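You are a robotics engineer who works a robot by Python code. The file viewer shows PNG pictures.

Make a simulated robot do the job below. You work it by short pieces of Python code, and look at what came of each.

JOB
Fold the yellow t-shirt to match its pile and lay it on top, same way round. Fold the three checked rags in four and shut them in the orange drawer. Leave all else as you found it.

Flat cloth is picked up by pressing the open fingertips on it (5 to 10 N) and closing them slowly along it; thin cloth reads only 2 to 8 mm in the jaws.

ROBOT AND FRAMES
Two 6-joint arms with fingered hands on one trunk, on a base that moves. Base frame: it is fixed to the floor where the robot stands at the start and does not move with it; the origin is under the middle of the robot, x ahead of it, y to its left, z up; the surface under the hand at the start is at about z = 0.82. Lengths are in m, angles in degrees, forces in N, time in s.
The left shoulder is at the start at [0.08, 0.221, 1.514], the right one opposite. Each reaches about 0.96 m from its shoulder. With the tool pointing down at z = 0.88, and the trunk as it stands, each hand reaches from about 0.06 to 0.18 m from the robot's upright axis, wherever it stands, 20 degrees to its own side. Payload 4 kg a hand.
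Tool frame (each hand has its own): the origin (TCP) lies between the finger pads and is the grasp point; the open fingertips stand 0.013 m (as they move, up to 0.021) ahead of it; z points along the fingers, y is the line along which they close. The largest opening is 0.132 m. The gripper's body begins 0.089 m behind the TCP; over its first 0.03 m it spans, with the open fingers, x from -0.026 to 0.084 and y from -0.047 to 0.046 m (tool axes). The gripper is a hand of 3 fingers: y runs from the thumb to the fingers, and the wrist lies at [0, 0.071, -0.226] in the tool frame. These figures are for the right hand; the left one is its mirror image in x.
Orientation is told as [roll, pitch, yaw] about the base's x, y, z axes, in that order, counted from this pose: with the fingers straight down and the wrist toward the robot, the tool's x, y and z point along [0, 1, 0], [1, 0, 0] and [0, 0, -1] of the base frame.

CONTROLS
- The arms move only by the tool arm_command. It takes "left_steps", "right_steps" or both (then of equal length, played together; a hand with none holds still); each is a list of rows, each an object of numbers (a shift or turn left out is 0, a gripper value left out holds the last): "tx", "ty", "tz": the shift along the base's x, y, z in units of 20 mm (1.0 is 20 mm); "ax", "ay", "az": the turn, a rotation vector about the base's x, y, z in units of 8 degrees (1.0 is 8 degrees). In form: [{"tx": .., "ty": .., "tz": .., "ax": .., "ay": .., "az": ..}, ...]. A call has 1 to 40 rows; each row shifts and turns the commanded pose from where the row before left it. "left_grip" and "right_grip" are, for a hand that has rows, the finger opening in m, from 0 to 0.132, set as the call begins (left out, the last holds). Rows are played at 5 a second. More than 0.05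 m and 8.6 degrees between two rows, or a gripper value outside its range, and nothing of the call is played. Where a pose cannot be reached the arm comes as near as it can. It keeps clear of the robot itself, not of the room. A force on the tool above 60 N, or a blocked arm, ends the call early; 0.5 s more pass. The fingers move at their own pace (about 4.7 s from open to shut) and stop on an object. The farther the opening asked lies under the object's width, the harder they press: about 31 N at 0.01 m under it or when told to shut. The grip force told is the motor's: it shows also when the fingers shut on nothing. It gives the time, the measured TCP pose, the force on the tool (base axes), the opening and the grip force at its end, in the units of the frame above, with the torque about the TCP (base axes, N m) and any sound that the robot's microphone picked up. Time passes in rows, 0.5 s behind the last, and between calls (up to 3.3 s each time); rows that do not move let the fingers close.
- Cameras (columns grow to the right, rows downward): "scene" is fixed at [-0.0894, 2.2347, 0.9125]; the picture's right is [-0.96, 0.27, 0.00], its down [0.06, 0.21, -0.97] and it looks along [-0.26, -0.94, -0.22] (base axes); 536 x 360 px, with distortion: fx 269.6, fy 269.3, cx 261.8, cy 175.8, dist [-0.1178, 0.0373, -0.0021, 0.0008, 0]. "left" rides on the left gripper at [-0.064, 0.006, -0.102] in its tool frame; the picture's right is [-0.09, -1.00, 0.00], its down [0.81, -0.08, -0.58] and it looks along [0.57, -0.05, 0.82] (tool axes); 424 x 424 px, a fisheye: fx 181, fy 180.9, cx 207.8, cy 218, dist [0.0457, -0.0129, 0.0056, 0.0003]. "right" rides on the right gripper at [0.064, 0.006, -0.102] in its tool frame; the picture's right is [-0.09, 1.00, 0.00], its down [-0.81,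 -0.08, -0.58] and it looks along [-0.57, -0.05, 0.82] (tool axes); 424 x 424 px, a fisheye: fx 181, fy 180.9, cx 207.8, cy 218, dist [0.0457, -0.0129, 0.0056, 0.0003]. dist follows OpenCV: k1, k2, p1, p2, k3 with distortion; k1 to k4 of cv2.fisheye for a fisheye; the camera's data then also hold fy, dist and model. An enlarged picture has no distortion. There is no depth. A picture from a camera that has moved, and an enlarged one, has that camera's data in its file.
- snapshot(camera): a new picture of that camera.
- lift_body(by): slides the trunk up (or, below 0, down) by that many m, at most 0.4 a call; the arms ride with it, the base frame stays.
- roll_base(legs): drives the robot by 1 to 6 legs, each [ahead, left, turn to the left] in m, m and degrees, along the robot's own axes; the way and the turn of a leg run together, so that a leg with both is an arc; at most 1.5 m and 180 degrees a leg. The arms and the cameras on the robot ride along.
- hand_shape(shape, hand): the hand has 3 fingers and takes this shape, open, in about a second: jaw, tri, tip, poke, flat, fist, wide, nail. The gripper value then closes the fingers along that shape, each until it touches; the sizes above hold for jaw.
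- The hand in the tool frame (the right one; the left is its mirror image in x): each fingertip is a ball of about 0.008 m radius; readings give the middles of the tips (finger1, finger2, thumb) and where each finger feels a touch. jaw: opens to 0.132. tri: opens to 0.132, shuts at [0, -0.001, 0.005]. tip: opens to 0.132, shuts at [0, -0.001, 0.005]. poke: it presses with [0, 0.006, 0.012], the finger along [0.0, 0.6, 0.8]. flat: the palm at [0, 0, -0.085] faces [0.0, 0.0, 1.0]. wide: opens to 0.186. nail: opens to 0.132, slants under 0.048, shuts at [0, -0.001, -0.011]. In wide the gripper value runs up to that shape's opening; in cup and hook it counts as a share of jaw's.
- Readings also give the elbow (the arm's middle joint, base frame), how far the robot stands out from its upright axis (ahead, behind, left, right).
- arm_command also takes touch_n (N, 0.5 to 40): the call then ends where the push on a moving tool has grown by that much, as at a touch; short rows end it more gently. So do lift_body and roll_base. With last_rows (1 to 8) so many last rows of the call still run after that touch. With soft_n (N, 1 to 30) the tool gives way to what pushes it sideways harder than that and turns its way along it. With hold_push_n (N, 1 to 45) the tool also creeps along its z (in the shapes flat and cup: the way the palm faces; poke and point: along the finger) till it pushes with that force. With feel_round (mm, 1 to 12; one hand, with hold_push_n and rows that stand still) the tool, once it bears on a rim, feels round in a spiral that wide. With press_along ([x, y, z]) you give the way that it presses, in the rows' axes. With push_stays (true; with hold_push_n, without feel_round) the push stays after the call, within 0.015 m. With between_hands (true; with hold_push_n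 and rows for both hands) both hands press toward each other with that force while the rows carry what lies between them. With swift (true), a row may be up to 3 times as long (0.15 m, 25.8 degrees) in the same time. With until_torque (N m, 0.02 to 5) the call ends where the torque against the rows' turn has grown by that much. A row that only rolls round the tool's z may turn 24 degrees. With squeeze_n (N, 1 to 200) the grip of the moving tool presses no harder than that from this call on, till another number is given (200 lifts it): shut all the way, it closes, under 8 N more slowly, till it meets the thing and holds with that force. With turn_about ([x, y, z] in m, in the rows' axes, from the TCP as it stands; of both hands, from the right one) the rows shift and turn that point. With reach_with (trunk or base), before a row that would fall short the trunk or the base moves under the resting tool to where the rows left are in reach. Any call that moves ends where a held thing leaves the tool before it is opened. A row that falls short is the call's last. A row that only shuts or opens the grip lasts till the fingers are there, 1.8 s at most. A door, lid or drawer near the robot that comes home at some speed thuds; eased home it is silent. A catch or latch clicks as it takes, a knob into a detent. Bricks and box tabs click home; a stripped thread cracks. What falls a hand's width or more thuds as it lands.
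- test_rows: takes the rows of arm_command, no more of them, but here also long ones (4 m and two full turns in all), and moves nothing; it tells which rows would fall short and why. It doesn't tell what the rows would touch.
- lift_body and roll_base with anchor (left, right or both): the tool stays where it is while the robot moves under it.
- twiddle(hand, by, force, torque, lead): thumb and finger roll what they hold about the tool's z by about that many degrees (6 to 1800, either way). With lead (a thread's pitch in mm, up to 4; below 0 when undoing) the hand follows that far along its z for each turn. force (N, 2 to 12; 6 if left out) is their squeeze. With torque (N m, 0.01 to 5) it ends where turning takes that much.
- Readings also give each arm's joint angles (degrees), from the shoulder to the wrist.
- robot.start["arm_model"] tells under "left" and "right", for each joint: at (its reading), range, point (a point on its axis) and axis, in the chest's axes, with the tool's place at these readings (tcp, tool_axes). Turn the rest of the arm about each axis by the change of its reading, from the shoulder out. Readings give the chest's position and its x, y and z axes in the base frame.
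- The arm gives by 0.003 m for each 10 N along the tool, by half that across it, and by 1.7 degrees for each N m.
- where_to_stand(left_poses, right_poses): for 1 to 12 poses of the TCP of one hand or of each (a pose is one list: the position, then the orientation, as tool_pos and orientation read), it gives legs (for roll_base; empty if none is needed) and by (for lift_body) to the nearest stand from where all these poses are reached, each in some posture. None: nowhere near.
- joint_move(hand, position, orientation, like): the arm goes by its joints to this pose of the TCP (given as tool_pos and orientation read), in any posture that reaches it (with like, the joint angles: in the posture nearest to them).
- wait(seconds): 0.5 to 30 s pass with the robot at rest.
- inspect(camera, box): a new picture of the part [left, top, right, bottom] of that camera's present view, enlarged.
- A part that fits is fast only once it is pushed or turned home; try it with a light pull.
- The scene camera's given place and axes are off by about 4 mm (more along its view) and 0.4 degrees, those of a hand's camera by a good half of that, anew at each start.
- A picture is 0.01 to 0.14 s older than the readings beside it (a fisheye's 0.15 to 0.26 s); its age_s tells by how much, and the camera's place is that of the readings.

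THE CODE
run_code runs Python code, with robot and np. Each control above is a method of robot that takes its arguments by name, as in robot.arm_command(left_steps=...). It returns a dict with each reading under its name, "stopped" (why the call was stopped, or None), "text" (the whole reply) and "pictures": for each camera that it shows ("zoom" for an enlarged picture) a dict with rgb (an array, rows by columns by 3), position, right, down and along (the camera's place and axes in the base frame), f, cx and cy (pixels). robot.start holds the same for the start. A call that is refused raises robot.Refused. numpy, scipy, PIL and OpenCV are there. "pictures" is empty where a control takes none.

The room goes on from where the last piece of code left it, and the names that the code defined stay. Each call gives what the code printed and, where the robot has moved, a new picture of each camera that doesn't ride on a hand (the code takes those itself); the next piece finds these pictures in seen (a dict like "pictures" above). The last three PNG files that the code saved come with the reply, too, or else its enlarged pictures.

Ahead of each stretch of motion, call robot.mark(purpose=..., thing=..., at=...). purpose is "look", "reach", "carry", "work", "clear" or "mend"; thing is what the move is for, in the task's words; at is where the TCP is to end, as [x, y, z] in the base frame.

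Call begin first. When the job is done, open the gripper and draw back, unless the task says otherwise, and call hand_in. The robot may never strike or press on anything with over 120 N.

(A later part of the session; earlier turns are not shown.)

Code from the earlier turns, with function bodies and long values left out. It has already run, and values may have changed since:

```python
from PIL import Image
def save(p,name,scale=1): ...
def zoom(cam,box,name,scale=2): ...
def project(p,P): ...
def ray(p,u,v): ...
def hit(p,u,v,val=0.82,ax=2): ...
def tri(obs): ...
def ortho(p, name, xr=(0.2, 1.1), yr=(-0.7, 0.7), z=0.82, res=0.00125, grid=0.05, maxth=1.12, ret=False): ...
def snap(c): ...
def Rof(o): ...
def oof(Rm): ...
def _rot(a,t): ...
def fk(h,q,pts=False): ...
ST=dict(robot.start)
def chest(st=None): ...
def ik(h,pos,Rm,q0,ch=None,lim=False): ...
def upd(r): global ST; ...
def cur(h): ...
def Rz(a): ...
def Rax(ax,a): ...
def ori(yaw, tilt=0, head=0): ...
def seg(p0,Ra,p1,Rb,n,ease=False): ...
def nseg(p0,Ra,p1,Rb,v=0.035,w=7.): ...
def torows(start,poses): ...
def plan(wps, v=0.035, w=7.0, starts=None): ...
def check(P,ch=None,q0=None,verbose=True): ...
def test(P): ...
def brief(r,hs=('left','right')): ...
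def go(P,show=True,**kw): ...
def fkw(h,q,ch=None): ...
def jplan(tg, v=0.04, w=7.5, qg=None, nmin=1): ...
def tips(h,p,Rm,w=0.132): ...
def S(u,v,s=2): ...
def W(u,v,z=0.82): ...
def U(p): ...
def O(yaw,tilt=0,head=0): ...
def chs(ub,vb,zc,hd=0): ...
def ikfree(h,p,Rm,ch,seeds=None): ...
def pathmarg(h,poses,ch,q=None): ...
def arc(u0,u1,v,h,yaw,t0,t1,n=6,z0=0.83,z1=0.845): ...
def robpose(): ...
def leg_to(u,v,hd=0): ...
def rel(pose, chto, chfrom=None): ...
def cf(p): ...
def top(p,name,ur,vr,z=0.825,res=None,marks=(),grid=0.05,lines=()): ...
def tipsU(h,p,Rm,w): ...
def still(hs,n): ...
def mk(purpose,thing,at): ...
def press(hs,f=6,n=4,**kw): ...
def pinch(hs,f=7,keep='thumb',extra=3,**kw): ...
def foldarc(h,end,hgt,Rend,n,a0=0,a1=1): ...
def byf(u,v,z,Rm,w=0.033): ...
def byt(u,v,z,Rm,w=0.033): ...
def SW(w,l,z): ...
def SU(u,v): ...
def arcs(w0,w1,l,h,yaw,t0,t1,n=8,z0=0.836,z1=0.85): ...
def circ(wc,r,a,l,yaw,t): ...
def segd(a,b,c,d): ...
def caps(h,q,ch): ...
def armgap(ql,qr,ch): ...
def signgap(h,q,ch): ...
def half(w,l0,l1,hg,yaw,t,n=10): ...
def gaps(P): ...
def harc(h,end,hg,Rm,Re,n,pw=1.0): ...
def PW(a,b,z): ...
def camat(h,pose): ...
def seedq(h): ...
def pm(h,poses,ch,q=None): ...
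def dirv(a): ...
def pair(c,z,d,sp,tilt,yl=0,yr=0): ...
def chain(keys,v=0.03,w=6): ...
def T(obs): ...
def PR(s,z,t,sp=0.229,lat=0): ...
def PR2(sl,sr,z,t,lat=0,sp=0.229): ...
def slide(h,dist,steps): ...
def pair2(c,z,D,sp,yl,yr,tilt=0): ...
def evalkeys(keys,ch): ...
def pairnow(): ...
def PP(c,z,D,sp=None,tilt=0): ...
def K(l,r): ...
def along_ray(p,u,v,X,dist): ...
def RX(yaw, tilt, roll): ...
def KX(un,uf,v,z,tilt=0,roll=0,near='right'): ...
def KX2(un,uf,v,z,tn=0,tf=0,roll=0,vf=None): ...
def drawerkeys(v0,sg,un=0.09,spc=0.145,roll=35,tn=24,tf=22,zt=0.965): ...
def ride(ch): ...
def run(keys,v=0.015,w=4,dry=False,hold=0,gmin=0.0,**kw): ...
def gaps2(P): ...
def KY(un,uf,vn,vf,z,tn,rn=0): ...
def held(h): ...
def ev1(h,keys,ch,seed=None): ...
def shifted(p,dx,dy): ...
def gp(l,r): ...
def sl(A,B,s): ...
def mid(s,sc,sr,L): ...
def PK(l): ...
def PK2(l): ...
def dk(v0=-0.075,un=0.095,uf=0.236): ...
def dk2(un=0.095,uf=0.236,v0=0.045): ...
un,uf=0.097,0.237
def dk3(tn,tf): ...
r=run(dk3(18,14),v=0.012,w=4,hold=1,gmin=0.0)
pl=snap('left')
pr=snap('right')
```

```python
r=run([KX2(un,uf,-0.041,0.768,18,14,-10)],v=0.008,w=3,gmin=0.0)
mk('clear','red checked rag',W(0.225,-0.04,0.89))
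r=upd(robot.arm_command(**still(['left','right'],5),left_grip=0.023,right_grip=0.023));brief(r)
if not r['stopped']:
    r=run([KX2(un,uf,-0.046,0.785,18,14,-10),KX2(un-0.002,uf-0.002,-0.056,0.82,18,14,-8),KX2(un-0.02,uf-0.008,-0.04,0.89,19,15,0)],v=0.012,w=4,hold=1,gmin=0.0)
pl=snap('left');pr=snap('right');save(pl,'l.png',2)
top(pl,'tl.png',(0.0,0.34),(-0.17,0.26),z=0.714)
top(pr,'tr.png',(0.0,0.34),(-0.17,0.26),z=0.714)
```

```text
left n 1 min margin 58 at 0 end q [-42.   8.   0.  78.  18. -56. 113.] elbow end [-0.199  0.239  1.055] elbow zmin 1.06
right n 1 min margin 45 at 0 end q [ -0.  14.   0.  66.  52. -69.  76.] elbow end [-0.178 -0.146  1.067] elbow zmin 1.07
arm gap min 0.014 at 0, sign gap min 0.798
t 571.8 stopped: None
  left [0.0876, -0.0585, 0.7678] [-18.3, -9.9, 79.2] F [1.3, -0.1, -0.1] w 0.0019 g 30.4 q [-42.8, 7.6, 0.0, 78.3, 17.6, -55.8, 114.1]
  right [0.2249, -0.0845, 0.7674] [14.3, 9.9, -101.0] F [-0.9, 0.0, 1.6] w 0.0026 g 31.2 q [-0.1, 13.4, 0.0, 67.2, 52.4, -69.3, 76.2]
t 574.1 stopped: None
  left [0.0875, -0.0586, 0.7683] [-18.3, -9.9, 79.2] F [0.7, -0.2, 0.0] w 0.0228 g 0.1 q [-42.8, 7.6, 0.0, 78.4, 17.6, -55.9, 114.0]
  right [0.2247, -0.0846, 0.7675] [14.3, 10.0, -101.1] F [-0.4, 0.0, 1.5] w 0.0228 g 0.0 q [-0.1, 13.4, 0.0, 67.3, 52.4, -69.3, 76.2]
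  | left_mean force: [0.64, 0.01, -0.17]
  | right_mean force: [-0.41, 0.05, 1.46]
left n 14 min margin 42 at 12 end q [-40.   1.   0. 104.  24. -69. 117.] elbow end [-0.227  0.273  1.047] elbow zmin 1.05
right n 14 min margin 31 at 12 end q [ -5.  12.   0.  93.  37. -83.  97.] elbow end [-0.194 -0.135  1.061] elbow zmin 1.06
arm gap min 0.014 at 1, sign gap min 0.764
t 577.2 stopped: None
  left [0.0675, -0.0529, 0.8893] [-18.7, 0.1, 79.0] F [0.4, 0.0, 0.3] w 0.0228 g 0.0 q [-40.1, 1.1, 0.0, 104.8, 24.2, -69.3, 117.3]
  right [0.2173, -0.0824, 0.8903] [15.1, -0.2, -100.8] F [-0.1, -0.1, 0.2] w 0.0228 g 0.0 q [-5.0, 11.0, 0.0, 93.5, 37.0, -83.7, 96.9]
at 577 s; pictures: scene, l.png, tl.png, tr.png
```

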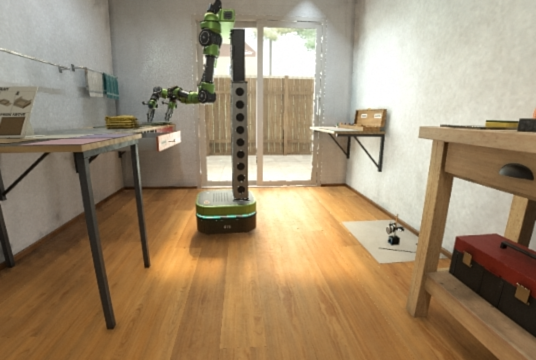

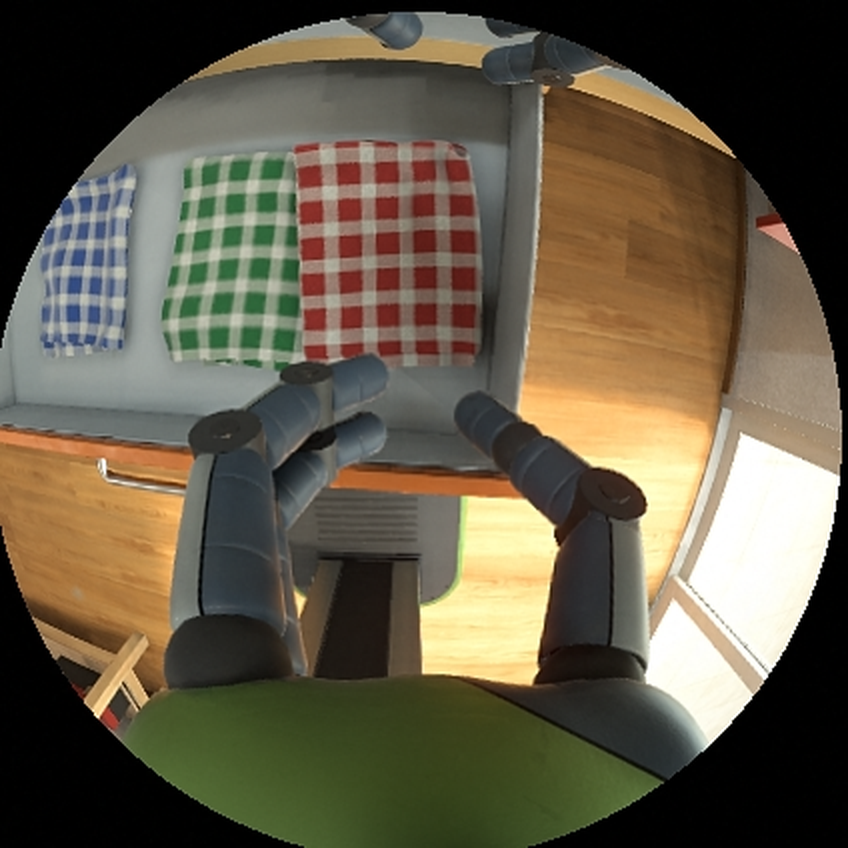

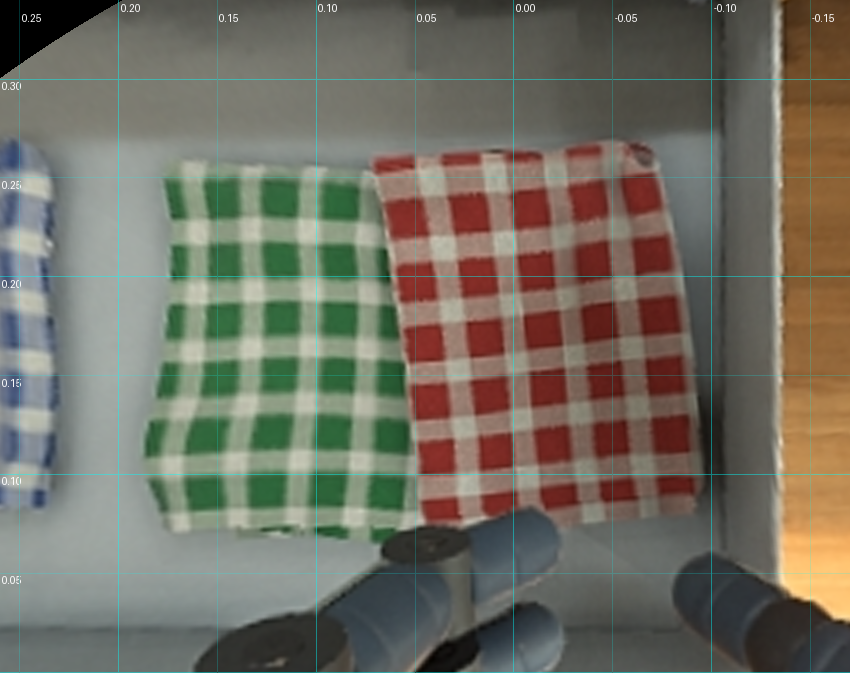

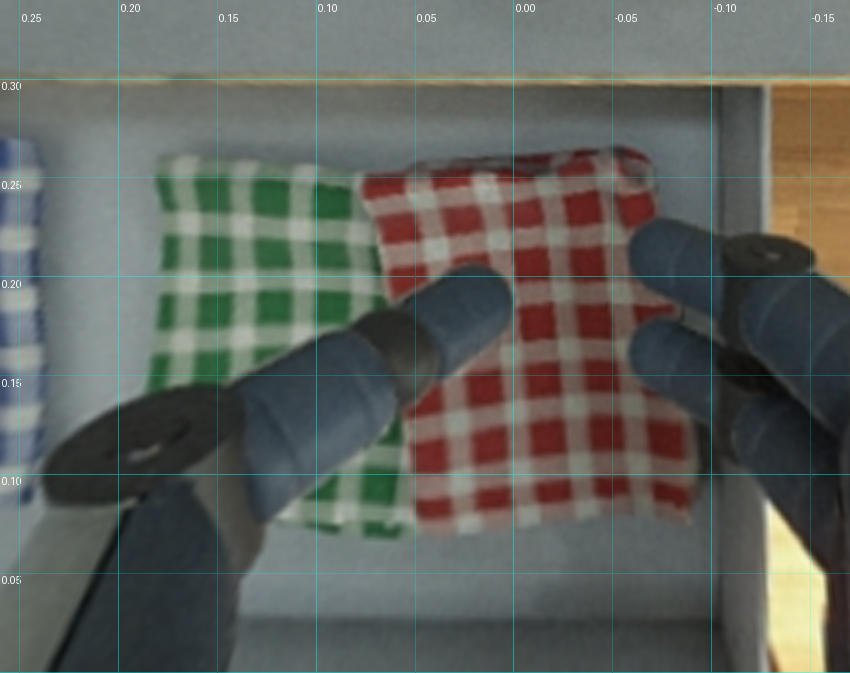

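```python
z1=zoom('left',[70,65,190,190],'a.png',2)
z2=zoom('left',[10,75,100,185],'b.png',2)
z3=zoom('left',[140,60,255,190],'c.png',2)
```

```text
at 577 s; pictures: a.png, b.png, c.png
```

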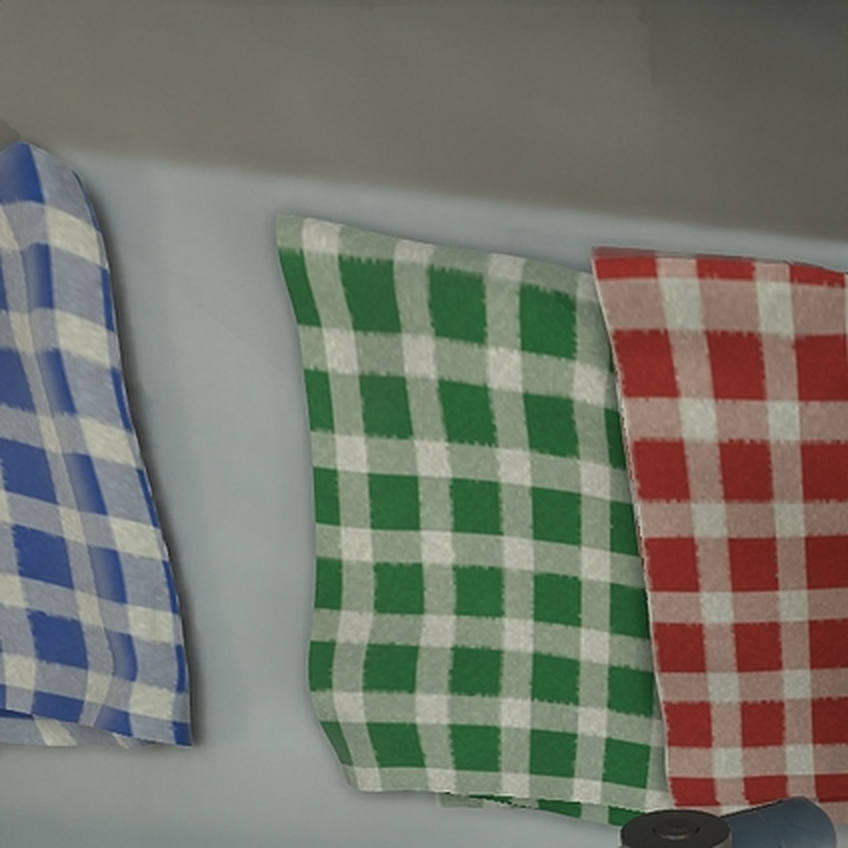

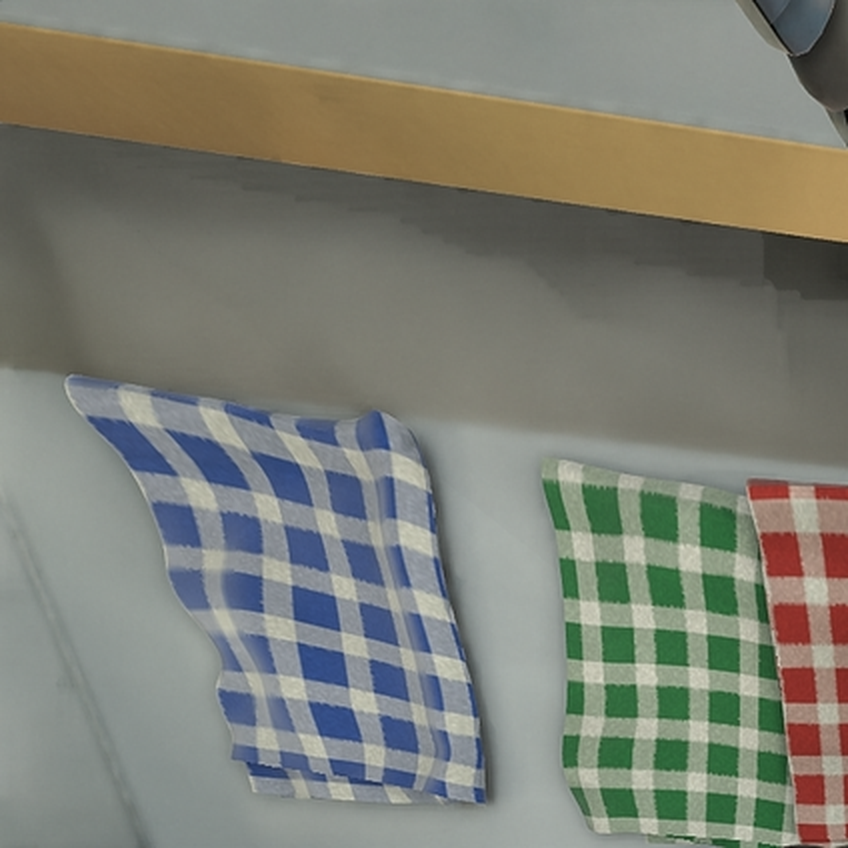

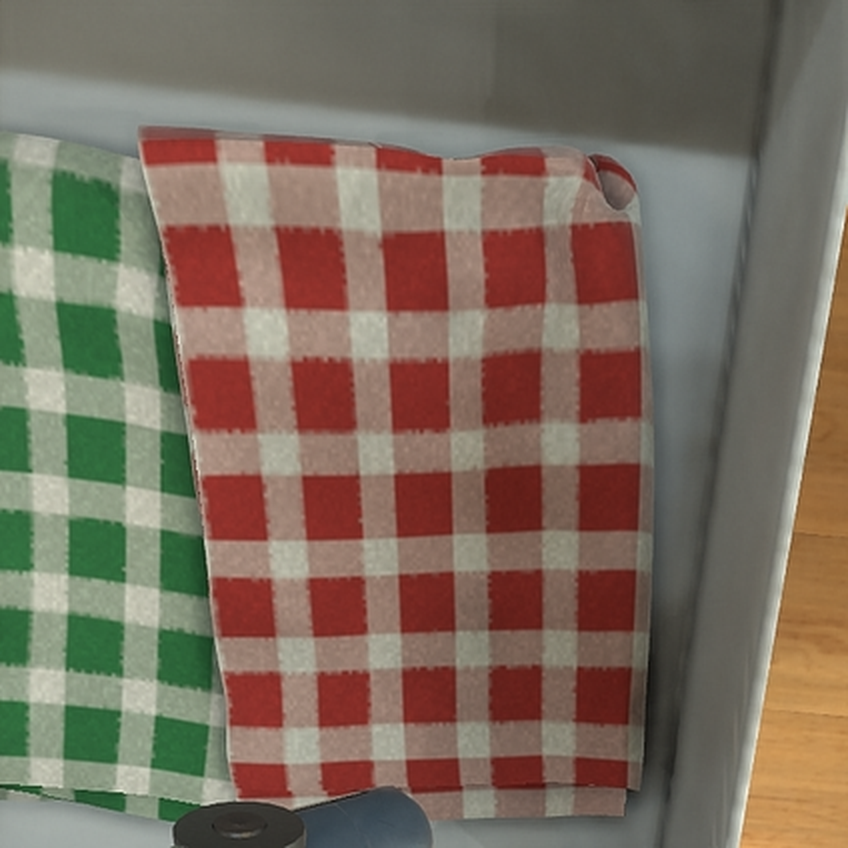

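```python
z4=zoom('left',[78,160,152,196],'a.png',2)
for nm,(a,b),z in[('upper corner',(352,788),0.709),('lower corner',(440,806),0.707),('far upper',(277,214),0.72),('bulge',(308,670),0.712)]:
    print(nm,hit(cf(z1),*S(a,b),z))
print(U(pl['position']))
```

```text
upper corner [0.071 0.179 0.709]
lower corner [0.066 0.145 0.707]
far upper [0.255 0.17  0.72 ]
bulge [0.116 0.188 0.712]
[ 0.103 -0.034  1.006]
at 577 s; pictures: a.png
```

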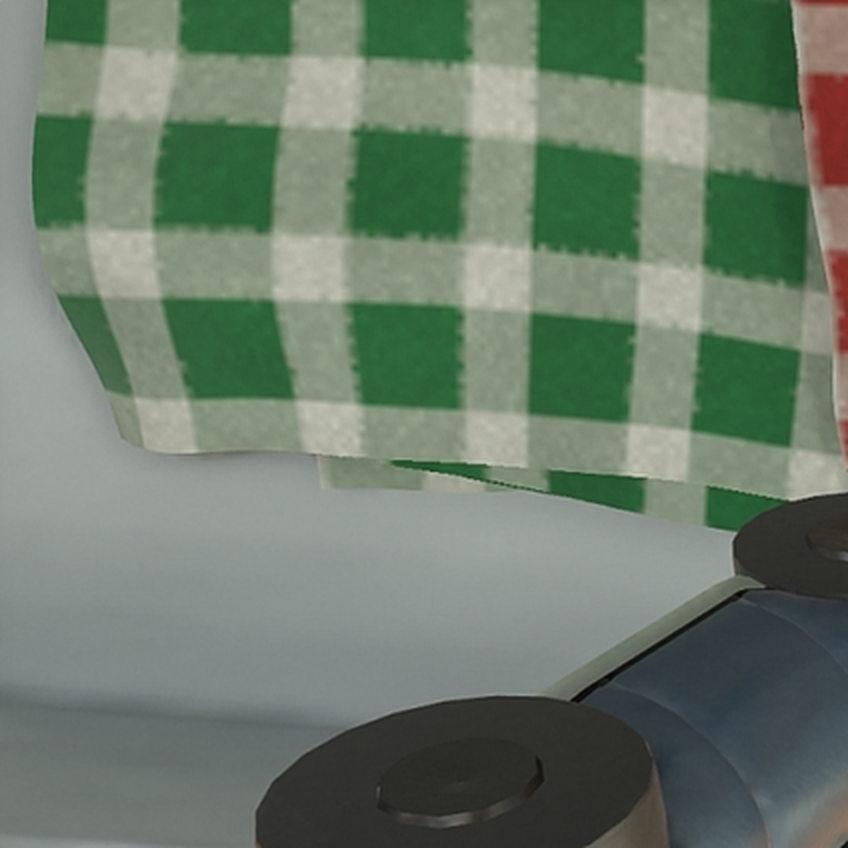

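```python
a=project(pr,W(0.25,0.185,0.712))[0];b=project(pr,W(0.25,0.03,0.712))[0];print(a,b,U(pr['position']))
c=(a+b)/2
z5=zoom('right',[int(c[0]-45),int(c[1]-35),int(c[0]+45),int(c[1]+45)],'a.png',2)
a=project(pl,W(0.245,0.14,0.712))[0]
z6=zoom('left',[int(a[0]-30),int(a[1]-20),int(a[0]+35),int(a[1]+40)],'b.png',2)
```

```text
[ 88.769 180.384] [165.598 167.319] [ 0.263 -0.046  1.005]
at 577 s; pictures: a.png, b.png
```

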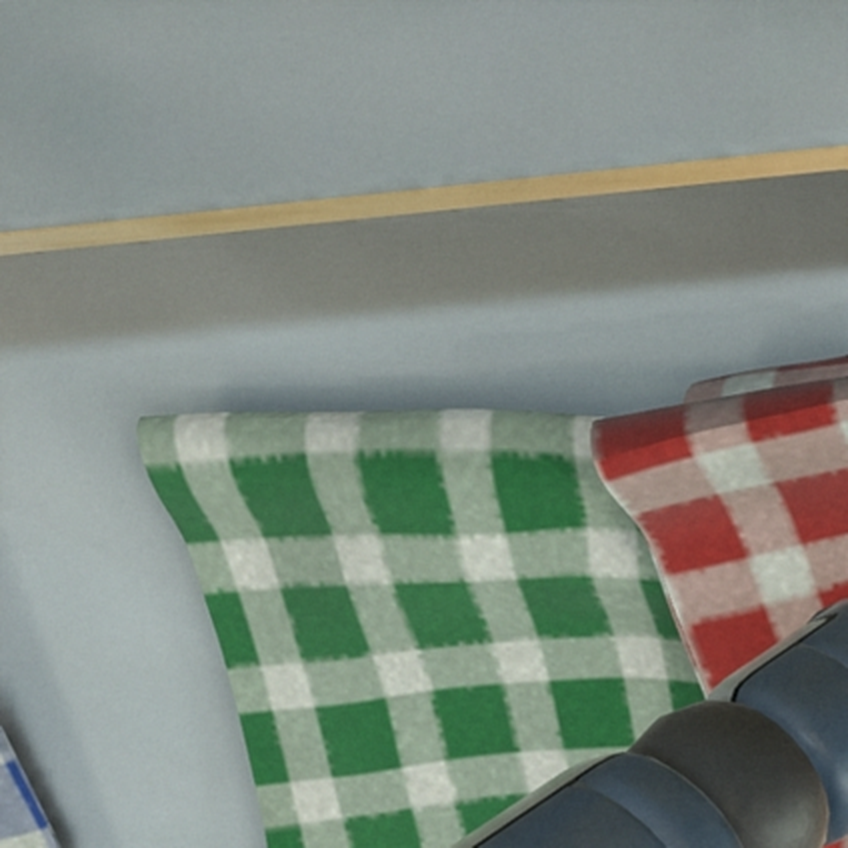

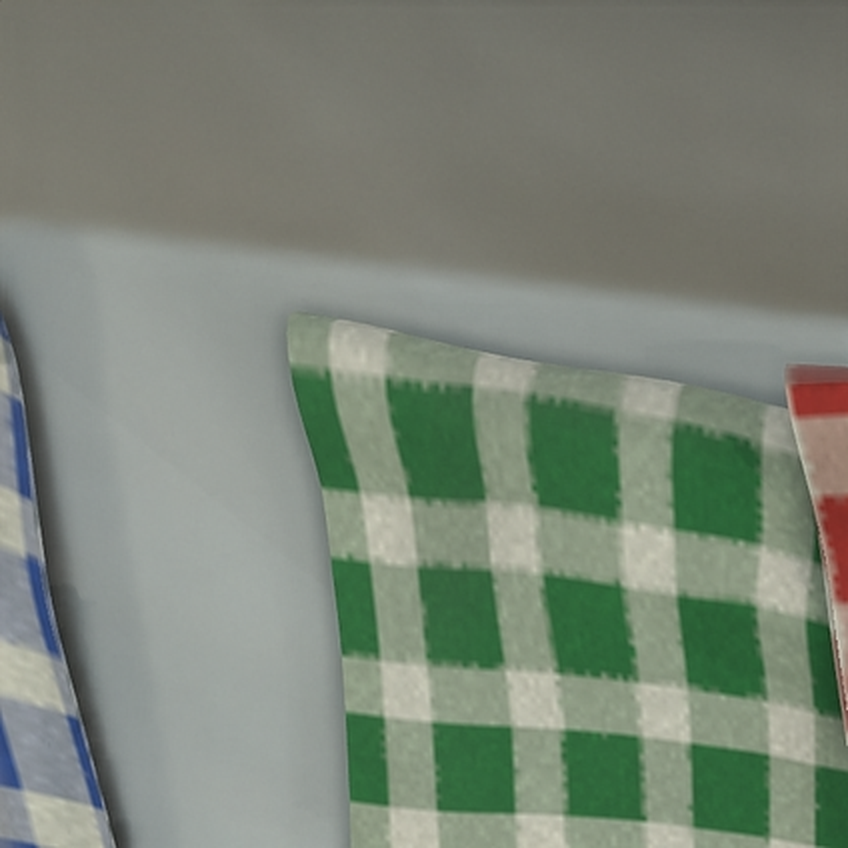

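```python
print({h:U(cur(h)[0]) for h in('left','right')})
top(pl,'tl.png',(-0.08,0.10),(-0.15,0.45),z=0.785)
for nm,(a,b),z in[('panel top outer L',(120,455),0.785),('panel top inner L',(120,440),0.785),('panel outer R',(450,490),0.785),('panel inner R',(450,474),0.785),('bar end',(106,477),0.74),('bar',(170,490),0.74)]:
    print(nm,hit(cf(pl),*S(a,b),z))
ch=chest()
for vp in(0.03,0.33):
  for yaw,t in[(90,45),(90,60),(45,50),(0,45),(0,60)]:
    ks=[cur('left'),(W(0.0,(vp-0.04)/2,0.875),O((90+yaw)/2,(19+t)/2)),(W(-0.05,vp-0.02,0.81),O(yaw,t)),(W(-0.035,vp,0.75),O(yaw,t)),(W(0.27,vp,0.75),O(yaw,t))]
    m,Q=ev1('left',ks,ch,ST['left_joint angles']);print(vp,yaw,t,int(m),Q[:,5].max().round(0),Q[-1].round(0))
```

```text
{'left': array([ 0.076, -0.039,  0.889]), 'right': array([ 0.229, -0.04 ,  0.89 ])}
panel top outer L [0.005 0.185 0.785]
panel top inner L [0.018 0.183 0.785]
panel outer R [ 0.002 -0.072  0.785]
panel inner R [ 0.014 -0.071  0.785]
bar end [-0.041  0.256  0.74 ]
bar [-0.044  0.173  0.74 ]
0.03 90 45 26 -13.0 [-24.  17.   0.  50.  62. -29.  47.]
0.03 90 60 -192 -4.0 [ -26.   17.    0.   42. -252.  -22.  352.]
0.03 45 50 31 -42.0 [-26.  20.   0.  51.  26. -46.  40.]
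0.03 0 45 26 -66.0 [-30.  29.   0.  41.  -2. -66.  26.]
0.03 0 60 31 -51.0 [-32.  22.   0.  46. -12. -51.  34.]
0.33 90 45 22 -61.0 [ 15.  17.   0.  51.  64. -61.  24.]
0.33 90 60 18 -53.0 [ 16.  16.   0.  42.  82. -58.  -3.]
0.33 45 50 23 -66.0 [ 11.  17.   0.  55.  35. -66.   4.]
0.33 0 45 20 -69.0 [  5.  19.   0.  57.   1. -71. -10.]
0.33 0 60 22 -53.0 [  6.  12.   0.  61.   5. -53. -12.]
at 577 s; pictures: tl.png
```

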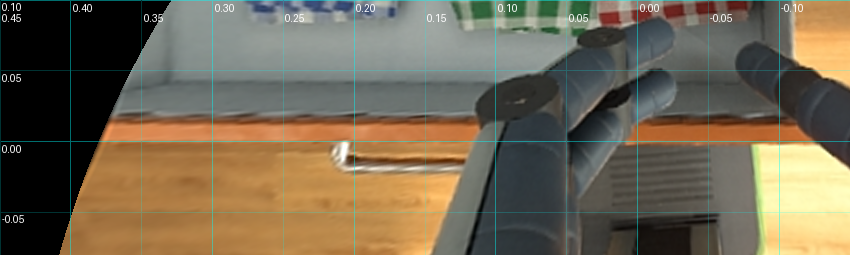

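```python
keys=[K(((0.025,-0.015,0.875),O(76,29)),((0.19,-0.12,0.925),O(-72,21))),
      K(((-0.03,0.015,0.835),O(60,40)),((0.14,-0.20,0.955),O(-54,28))),
      K(((-0.048,0.03,0.785),O(50,47)),((0.11,-0.24,0.97),O(-42,33))),
      K(((-0.034,0.035,0.752),O(45,50)),((0.09,-0.26,0.98),O(-35,36)))]
mk('reach','orange drawer',W(-0.034,0.035,0.752))
r=run(keys,v=0.025,w=6,gmin=0.01,left_grip=0.0,right_grip=0.06)
pl=snap('left');save(pl,'l.png',2)
zs=zoom('scene',[130,105,210,160],'s.png')
```

```text
left n 13 min margin 33 at 5 end q [-55. -22.   0.  97.   5. -43.  80.] elbow end [-0.309  0.398  1.059] elbow zmin 1.04
right n 13 min margin -11 at 12 end q [  27.   -7.    0.  129.   26. -127.   21.] elbow end [-0.312 -0.129  1.044] elbow zmin 1.04
arm gap min 0.035 at 0, sign gap min 0.786
NOT RUN 0.034711635803458374 right hand would fall short: row 8, 9, 10, 11, 12, 13 (row 8: joint 5 at its end (1 is at the shoulder); short by 0.02 m and 4.0 degrees; the last pose is in reach with the trunk moved by 0.1 m; with reach_with the robot looks for a place from which the rows are in reach)
left fingertips at the last pose, as now bent (base frame): [[-0.007, 0.043, 0.766], [-0.015, 0.061, 0.753], [-0.035, 0.027, 0.
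at 577 s; pictures: scene, l.png, s.png
```

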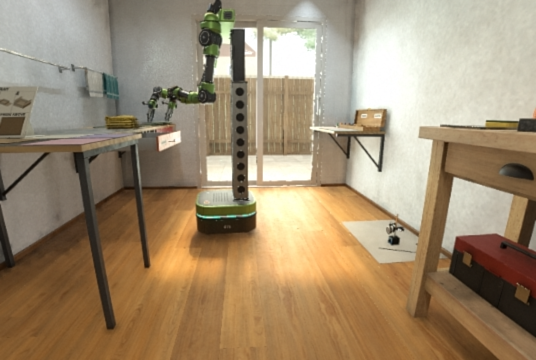

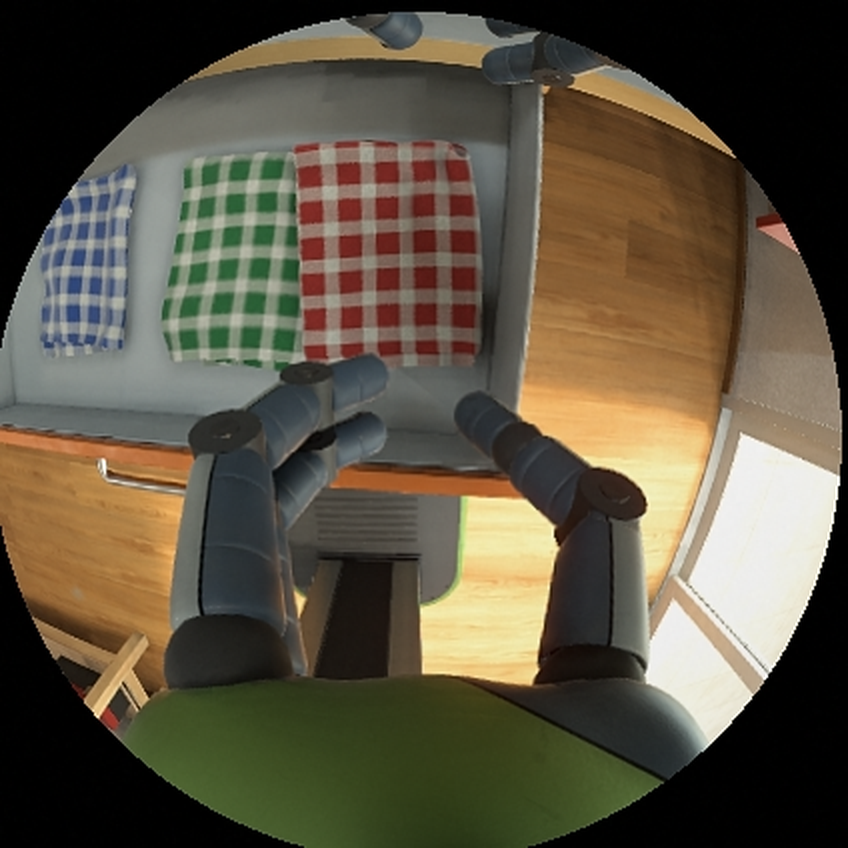

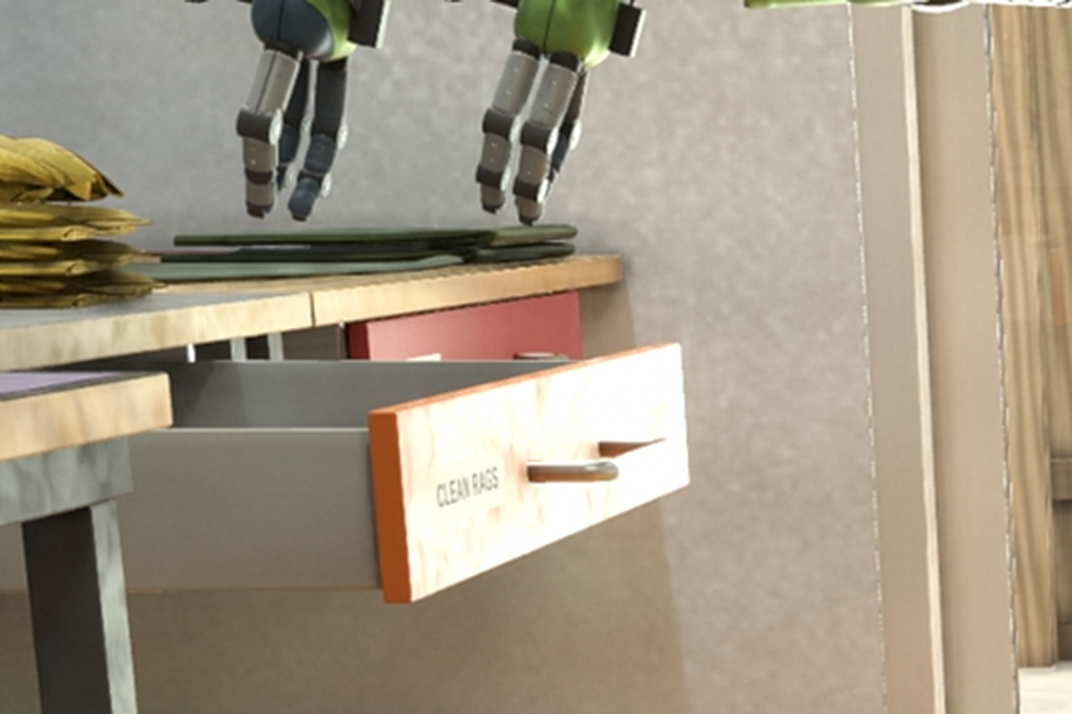

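```python
keys=[K(((0.025,-0.015,0.875),O(76,29)),((0.20,-0.12,0.895),O(-84,22))),
      K(((-0.03,0.015,0.835),O(60,40)),((0.165,-0.19,0.895),O(-78,29))),
      K(((-0.048,0.03,0.785),O(50,47)),((0.145,-0.23,0.895),O(-73,34))),
      K(((-0.034,0.035,0.752),O(45,50)),((0.13,-0.25,0.895),O(-70,37)))]
r=run(keys,v=0.025,w=6,gmin=0.01,left_grip=0.0,right_grip=0.06)
pl=snap('left');save(pl,'l.png',2)
zs=zoom('scene',[130,105,210,160],'s.png')
p,Rm=cur('left');print([U(p+Rm@np.array(t)) for t in ST['left_fingertips']])
```

```text
left n 13 min margin 33 at 5 end q [-55. -22.   0.  97.   5. -43.  80.] elbow end [-0.309  0.398  1.059] elbow zmin 1.04
right n 13 min margin 15 at 12 end q [ 29.  -9.   0. 113.  42. -99.  43.] elbow end [-0.327 -0.119  1.044] elbow zmin 1.04
arm gap min 0.038 at 0, sign gap min 0.786
t 580.2 stopped: None
  left [-0.0268, 0.0405, 0.7526] [-40.3, -32.6, 46.4] F [-0.2, 0.2, 0.5] w 0.0 g 3.6 q [-55.8, -21.9, 0.0, 97.4, 5.0, -42.7, 81.2]
  right [0.0802, -0.2692, 0.8958] [35.1, -11.7, -84.4] F [0.9, 0.0, 1.6] w 0.0595 g 0.0 q [29.1, -9.5, 0.0, 113.6, 42.8, -100.1, 42.4]
[array([-0.023,  0.029,  0.76 ]), array([-0.034,  0.047,  0.746]), array([-0.033,  0.032,  0.75 ])]
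at 580 s; pictures: scene, l.png, s.png
```

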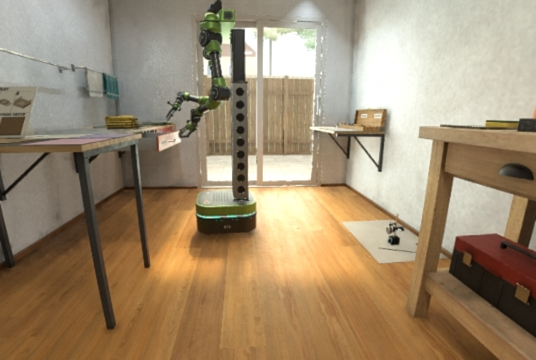

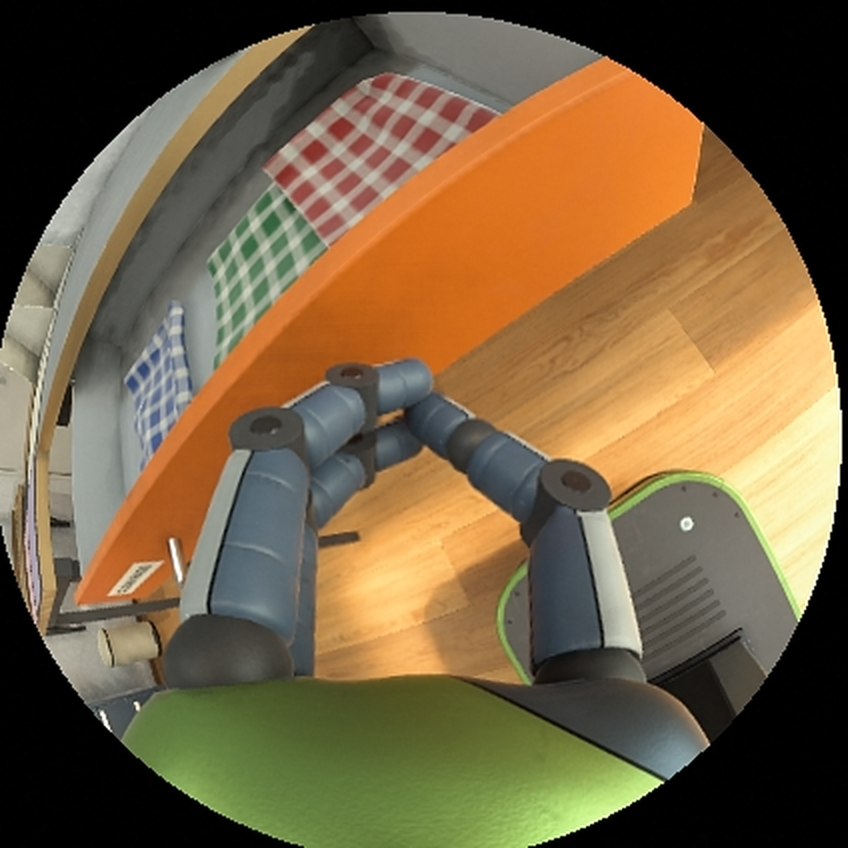

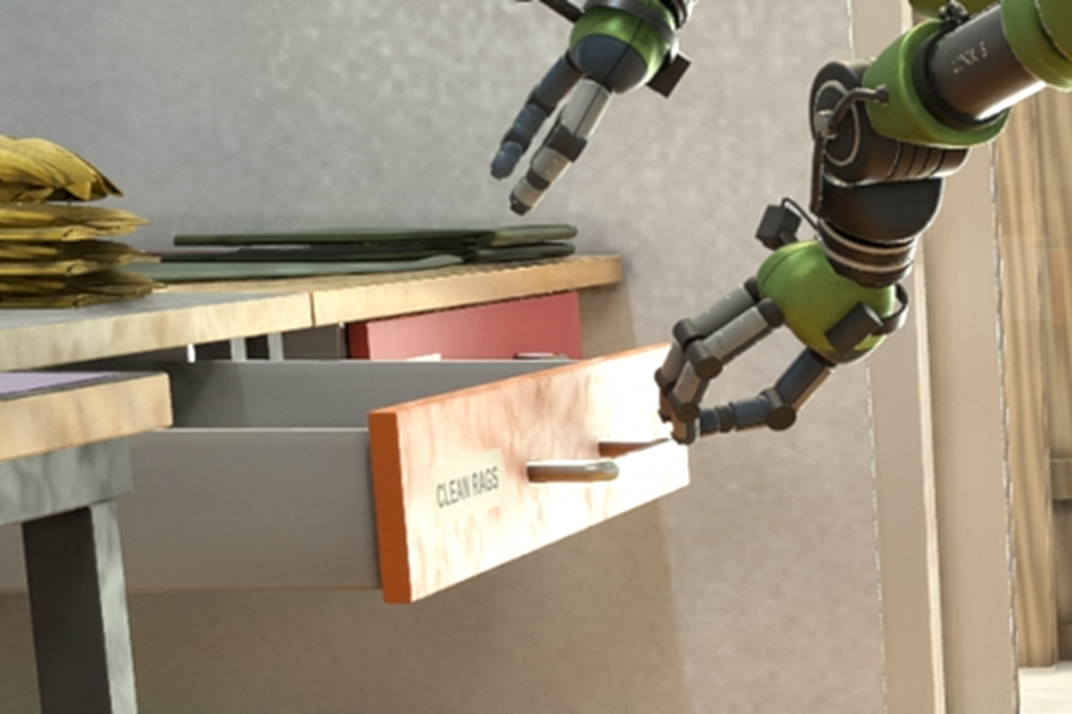

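```python
mk('work','orange drawer',W(0.265,0.035,0.742))
Rp=O(45,57)
us=np.cumsum([0.008,0.008,0.008,0.012,0.016,0.02,0.022,0.022,0.022,0.022,0.022,0.022,0.02,0.017,0.014,0.011,0.008,0.005])-0.034
print(us[-1])
P={'left':[(W(u,0.035,0.752-0.01*min(1,(i+1)/2)),sl(cur('left')[1],Rp,min(1,(i+1)/2))) for i,u in enumerate(us)]}
check(P);gaps2(P)
t=robot.test_rows(left_steps=torows(cur('left'),P['left']))['text'];print(t[:60])
if t.startswith('every'):
    r=go(P)
    if not r['stopped']:
        r=upd(robot.arm_command(left_steps=slide('left',1,[0.003]*12),touch_n=8));brief(r,['left'])
    print(U(cur('left')[0]));print(r['text'][:500])
pl=snap('left');save(pl,'l.png',2)
zs=zoom('scene',[100,110,170,160],'s.png')
```

```text
0.24499999999999997
left n 18 min margin 44 at 0 end q [-28.  14.   0.  55.  26. -38.  38.] elbow end [-0.156  0.237  1.066] elbow zmin 1.04
arm gap min 0.177 at 0, sign gap min 0.712
every row is in reach
left fingertips at the last pose, as n
t 584.3 stopped: None
  left [0.247, -0.0118, 0.7408] [-47.6, -36.5, 50.6] F [-3.6, 0.2, 0.9] w 0.0 g 3.1 q [-28.0, 13.0, 0.0, 56.0, 25.4, -37.3, 38.2]
  | left_touch: [[-0.0129, 0.0053, 0.0073], -, -]
t 587.4 stopped: None
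  left [0.2799, -0.0177, 0.7411] [-47.6, -36.5, 50.6] F [-8.0, 3.0, 2.4] w 0.0 g 3.1 q [-26.3, 19.6, 0.0, 46.2, 28.5, -35.3, 33.5]
  | left_touch: [[-0.0141, 0.0058, 0.0077], -, -]
  | heard: thud
[0.278 0.036 0.741]
clock: 587.4
left_tool_pos: [0.2799, -0.0177, 0.7411]
left_orientation: [-47.6, -36.5, 50.6]
left_force: [-8.0, 3.0, 2.4]
left_torque: [0.01, -0.1, 0.0]
left_width: 0.0
left_gripper_force: 3.1
left_shape: jaw
left_fingertips: [[-0.012, 0.0033, 0.0027], [0.0123, 0.0038, 0.0058], [-0.0004, -0.005, 0.0019]]
left_touch: [[-0.0141, 0.0058, 0.0077], -, -]
left_joint angles: [-26.3, 19.6, 0.0, 46.2, 28.5, -35.3, 33.5]
left_elbow: [-0.121, 0.222, 1.08]
right_tool_pos: [0.0798, -0.2692, 0.8952]
right_ori
at 587 s; pictures: scene, l.png, s.png
```

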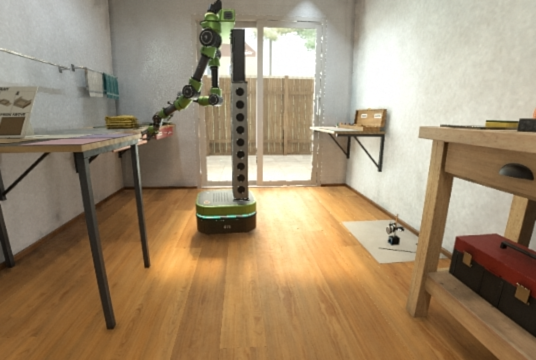

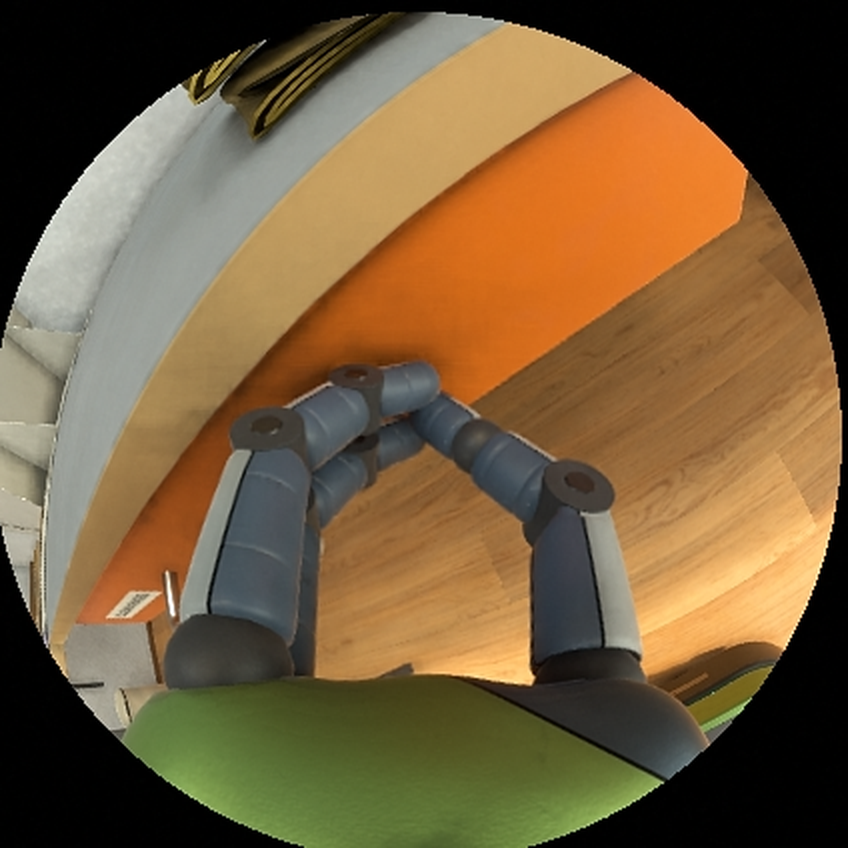

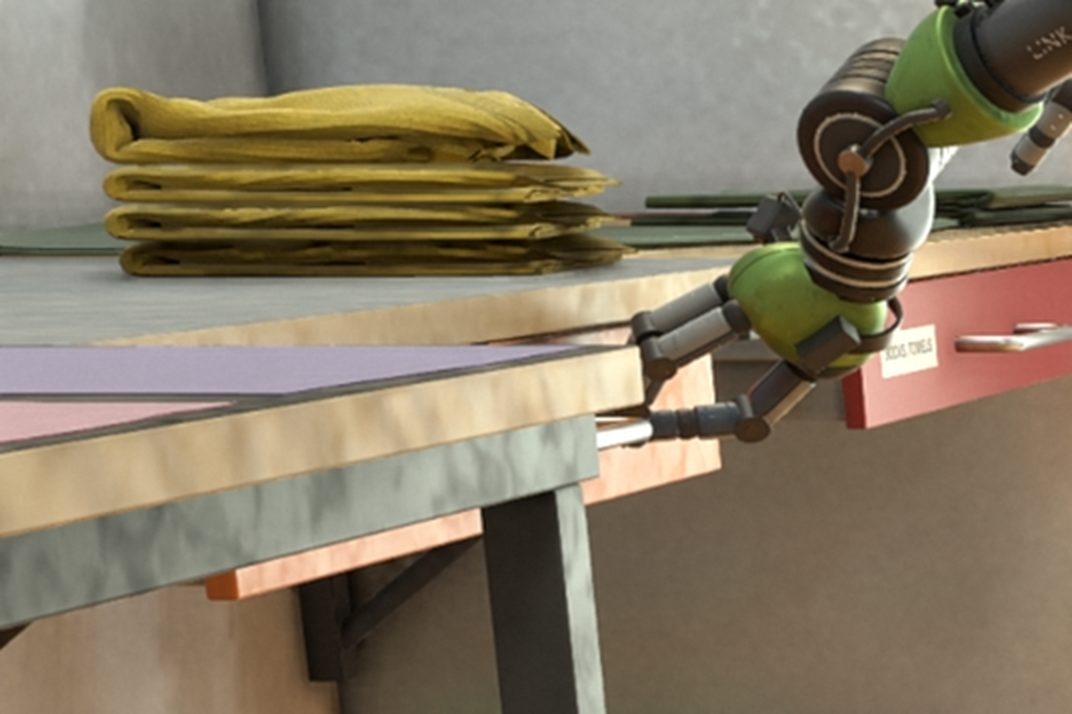

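```python
mk('clear','orange drawer',W(0.11,0.12,0.88))
keys=[{'left':(W(0.245,0.037,0.748),O(45,57))},{'left':(W(0.185,0.06,0.79),O(45,56))},{'left':(W(0.11,0.12,0.88),O(48,54))}]
r=run(keys,v=0.025,w=5,gmin=0.01,left_grip=0.06,hold=1)
pl=snap('left');save(pl,'l.png',2)
pr=snap('right');save(pr,'r.png',2)
ps=snap('scene')
s0=robot.start['pictures']['scene']
A=Image.fromarray(np.asarray(s0['rgb']).astype('uint8')).crop((0,60,200,300)).resize((700,840),Image.LANCZOS)
B=Image.fromarray(np.asarray(ps['rgb']).astype('uint8')).crop((0,60,200,300)).resize((700,840),Image.LANCZOS)
C=Image.new('RGB',(1400,840));C.paste(A,(0,0));C.paste(B,(700,0));C.save('cmp.png')
```

```text
left n 13 min margin 35 at 11 end q [-21. -15.   0. 112.  23. -67.  47.] elbow end [-0.317  0.336  1.05 ] elbow zmin 1.04
arm gap min 0.198 at 3, sign gap min 0.701
t 590.3 stopped: None
  left [0.1333, 0.096, 0.8805] [-45.6, -32.7, 51.1] F [0.0, -0.4, 0.6] w 0.0604 g 0.1 q [-21.7, -15.4, 0.0, 112.2, 22.4, -66.9, 47.7]
at 590 s; pictures: scene, l.png, r.png, cmp.png
```

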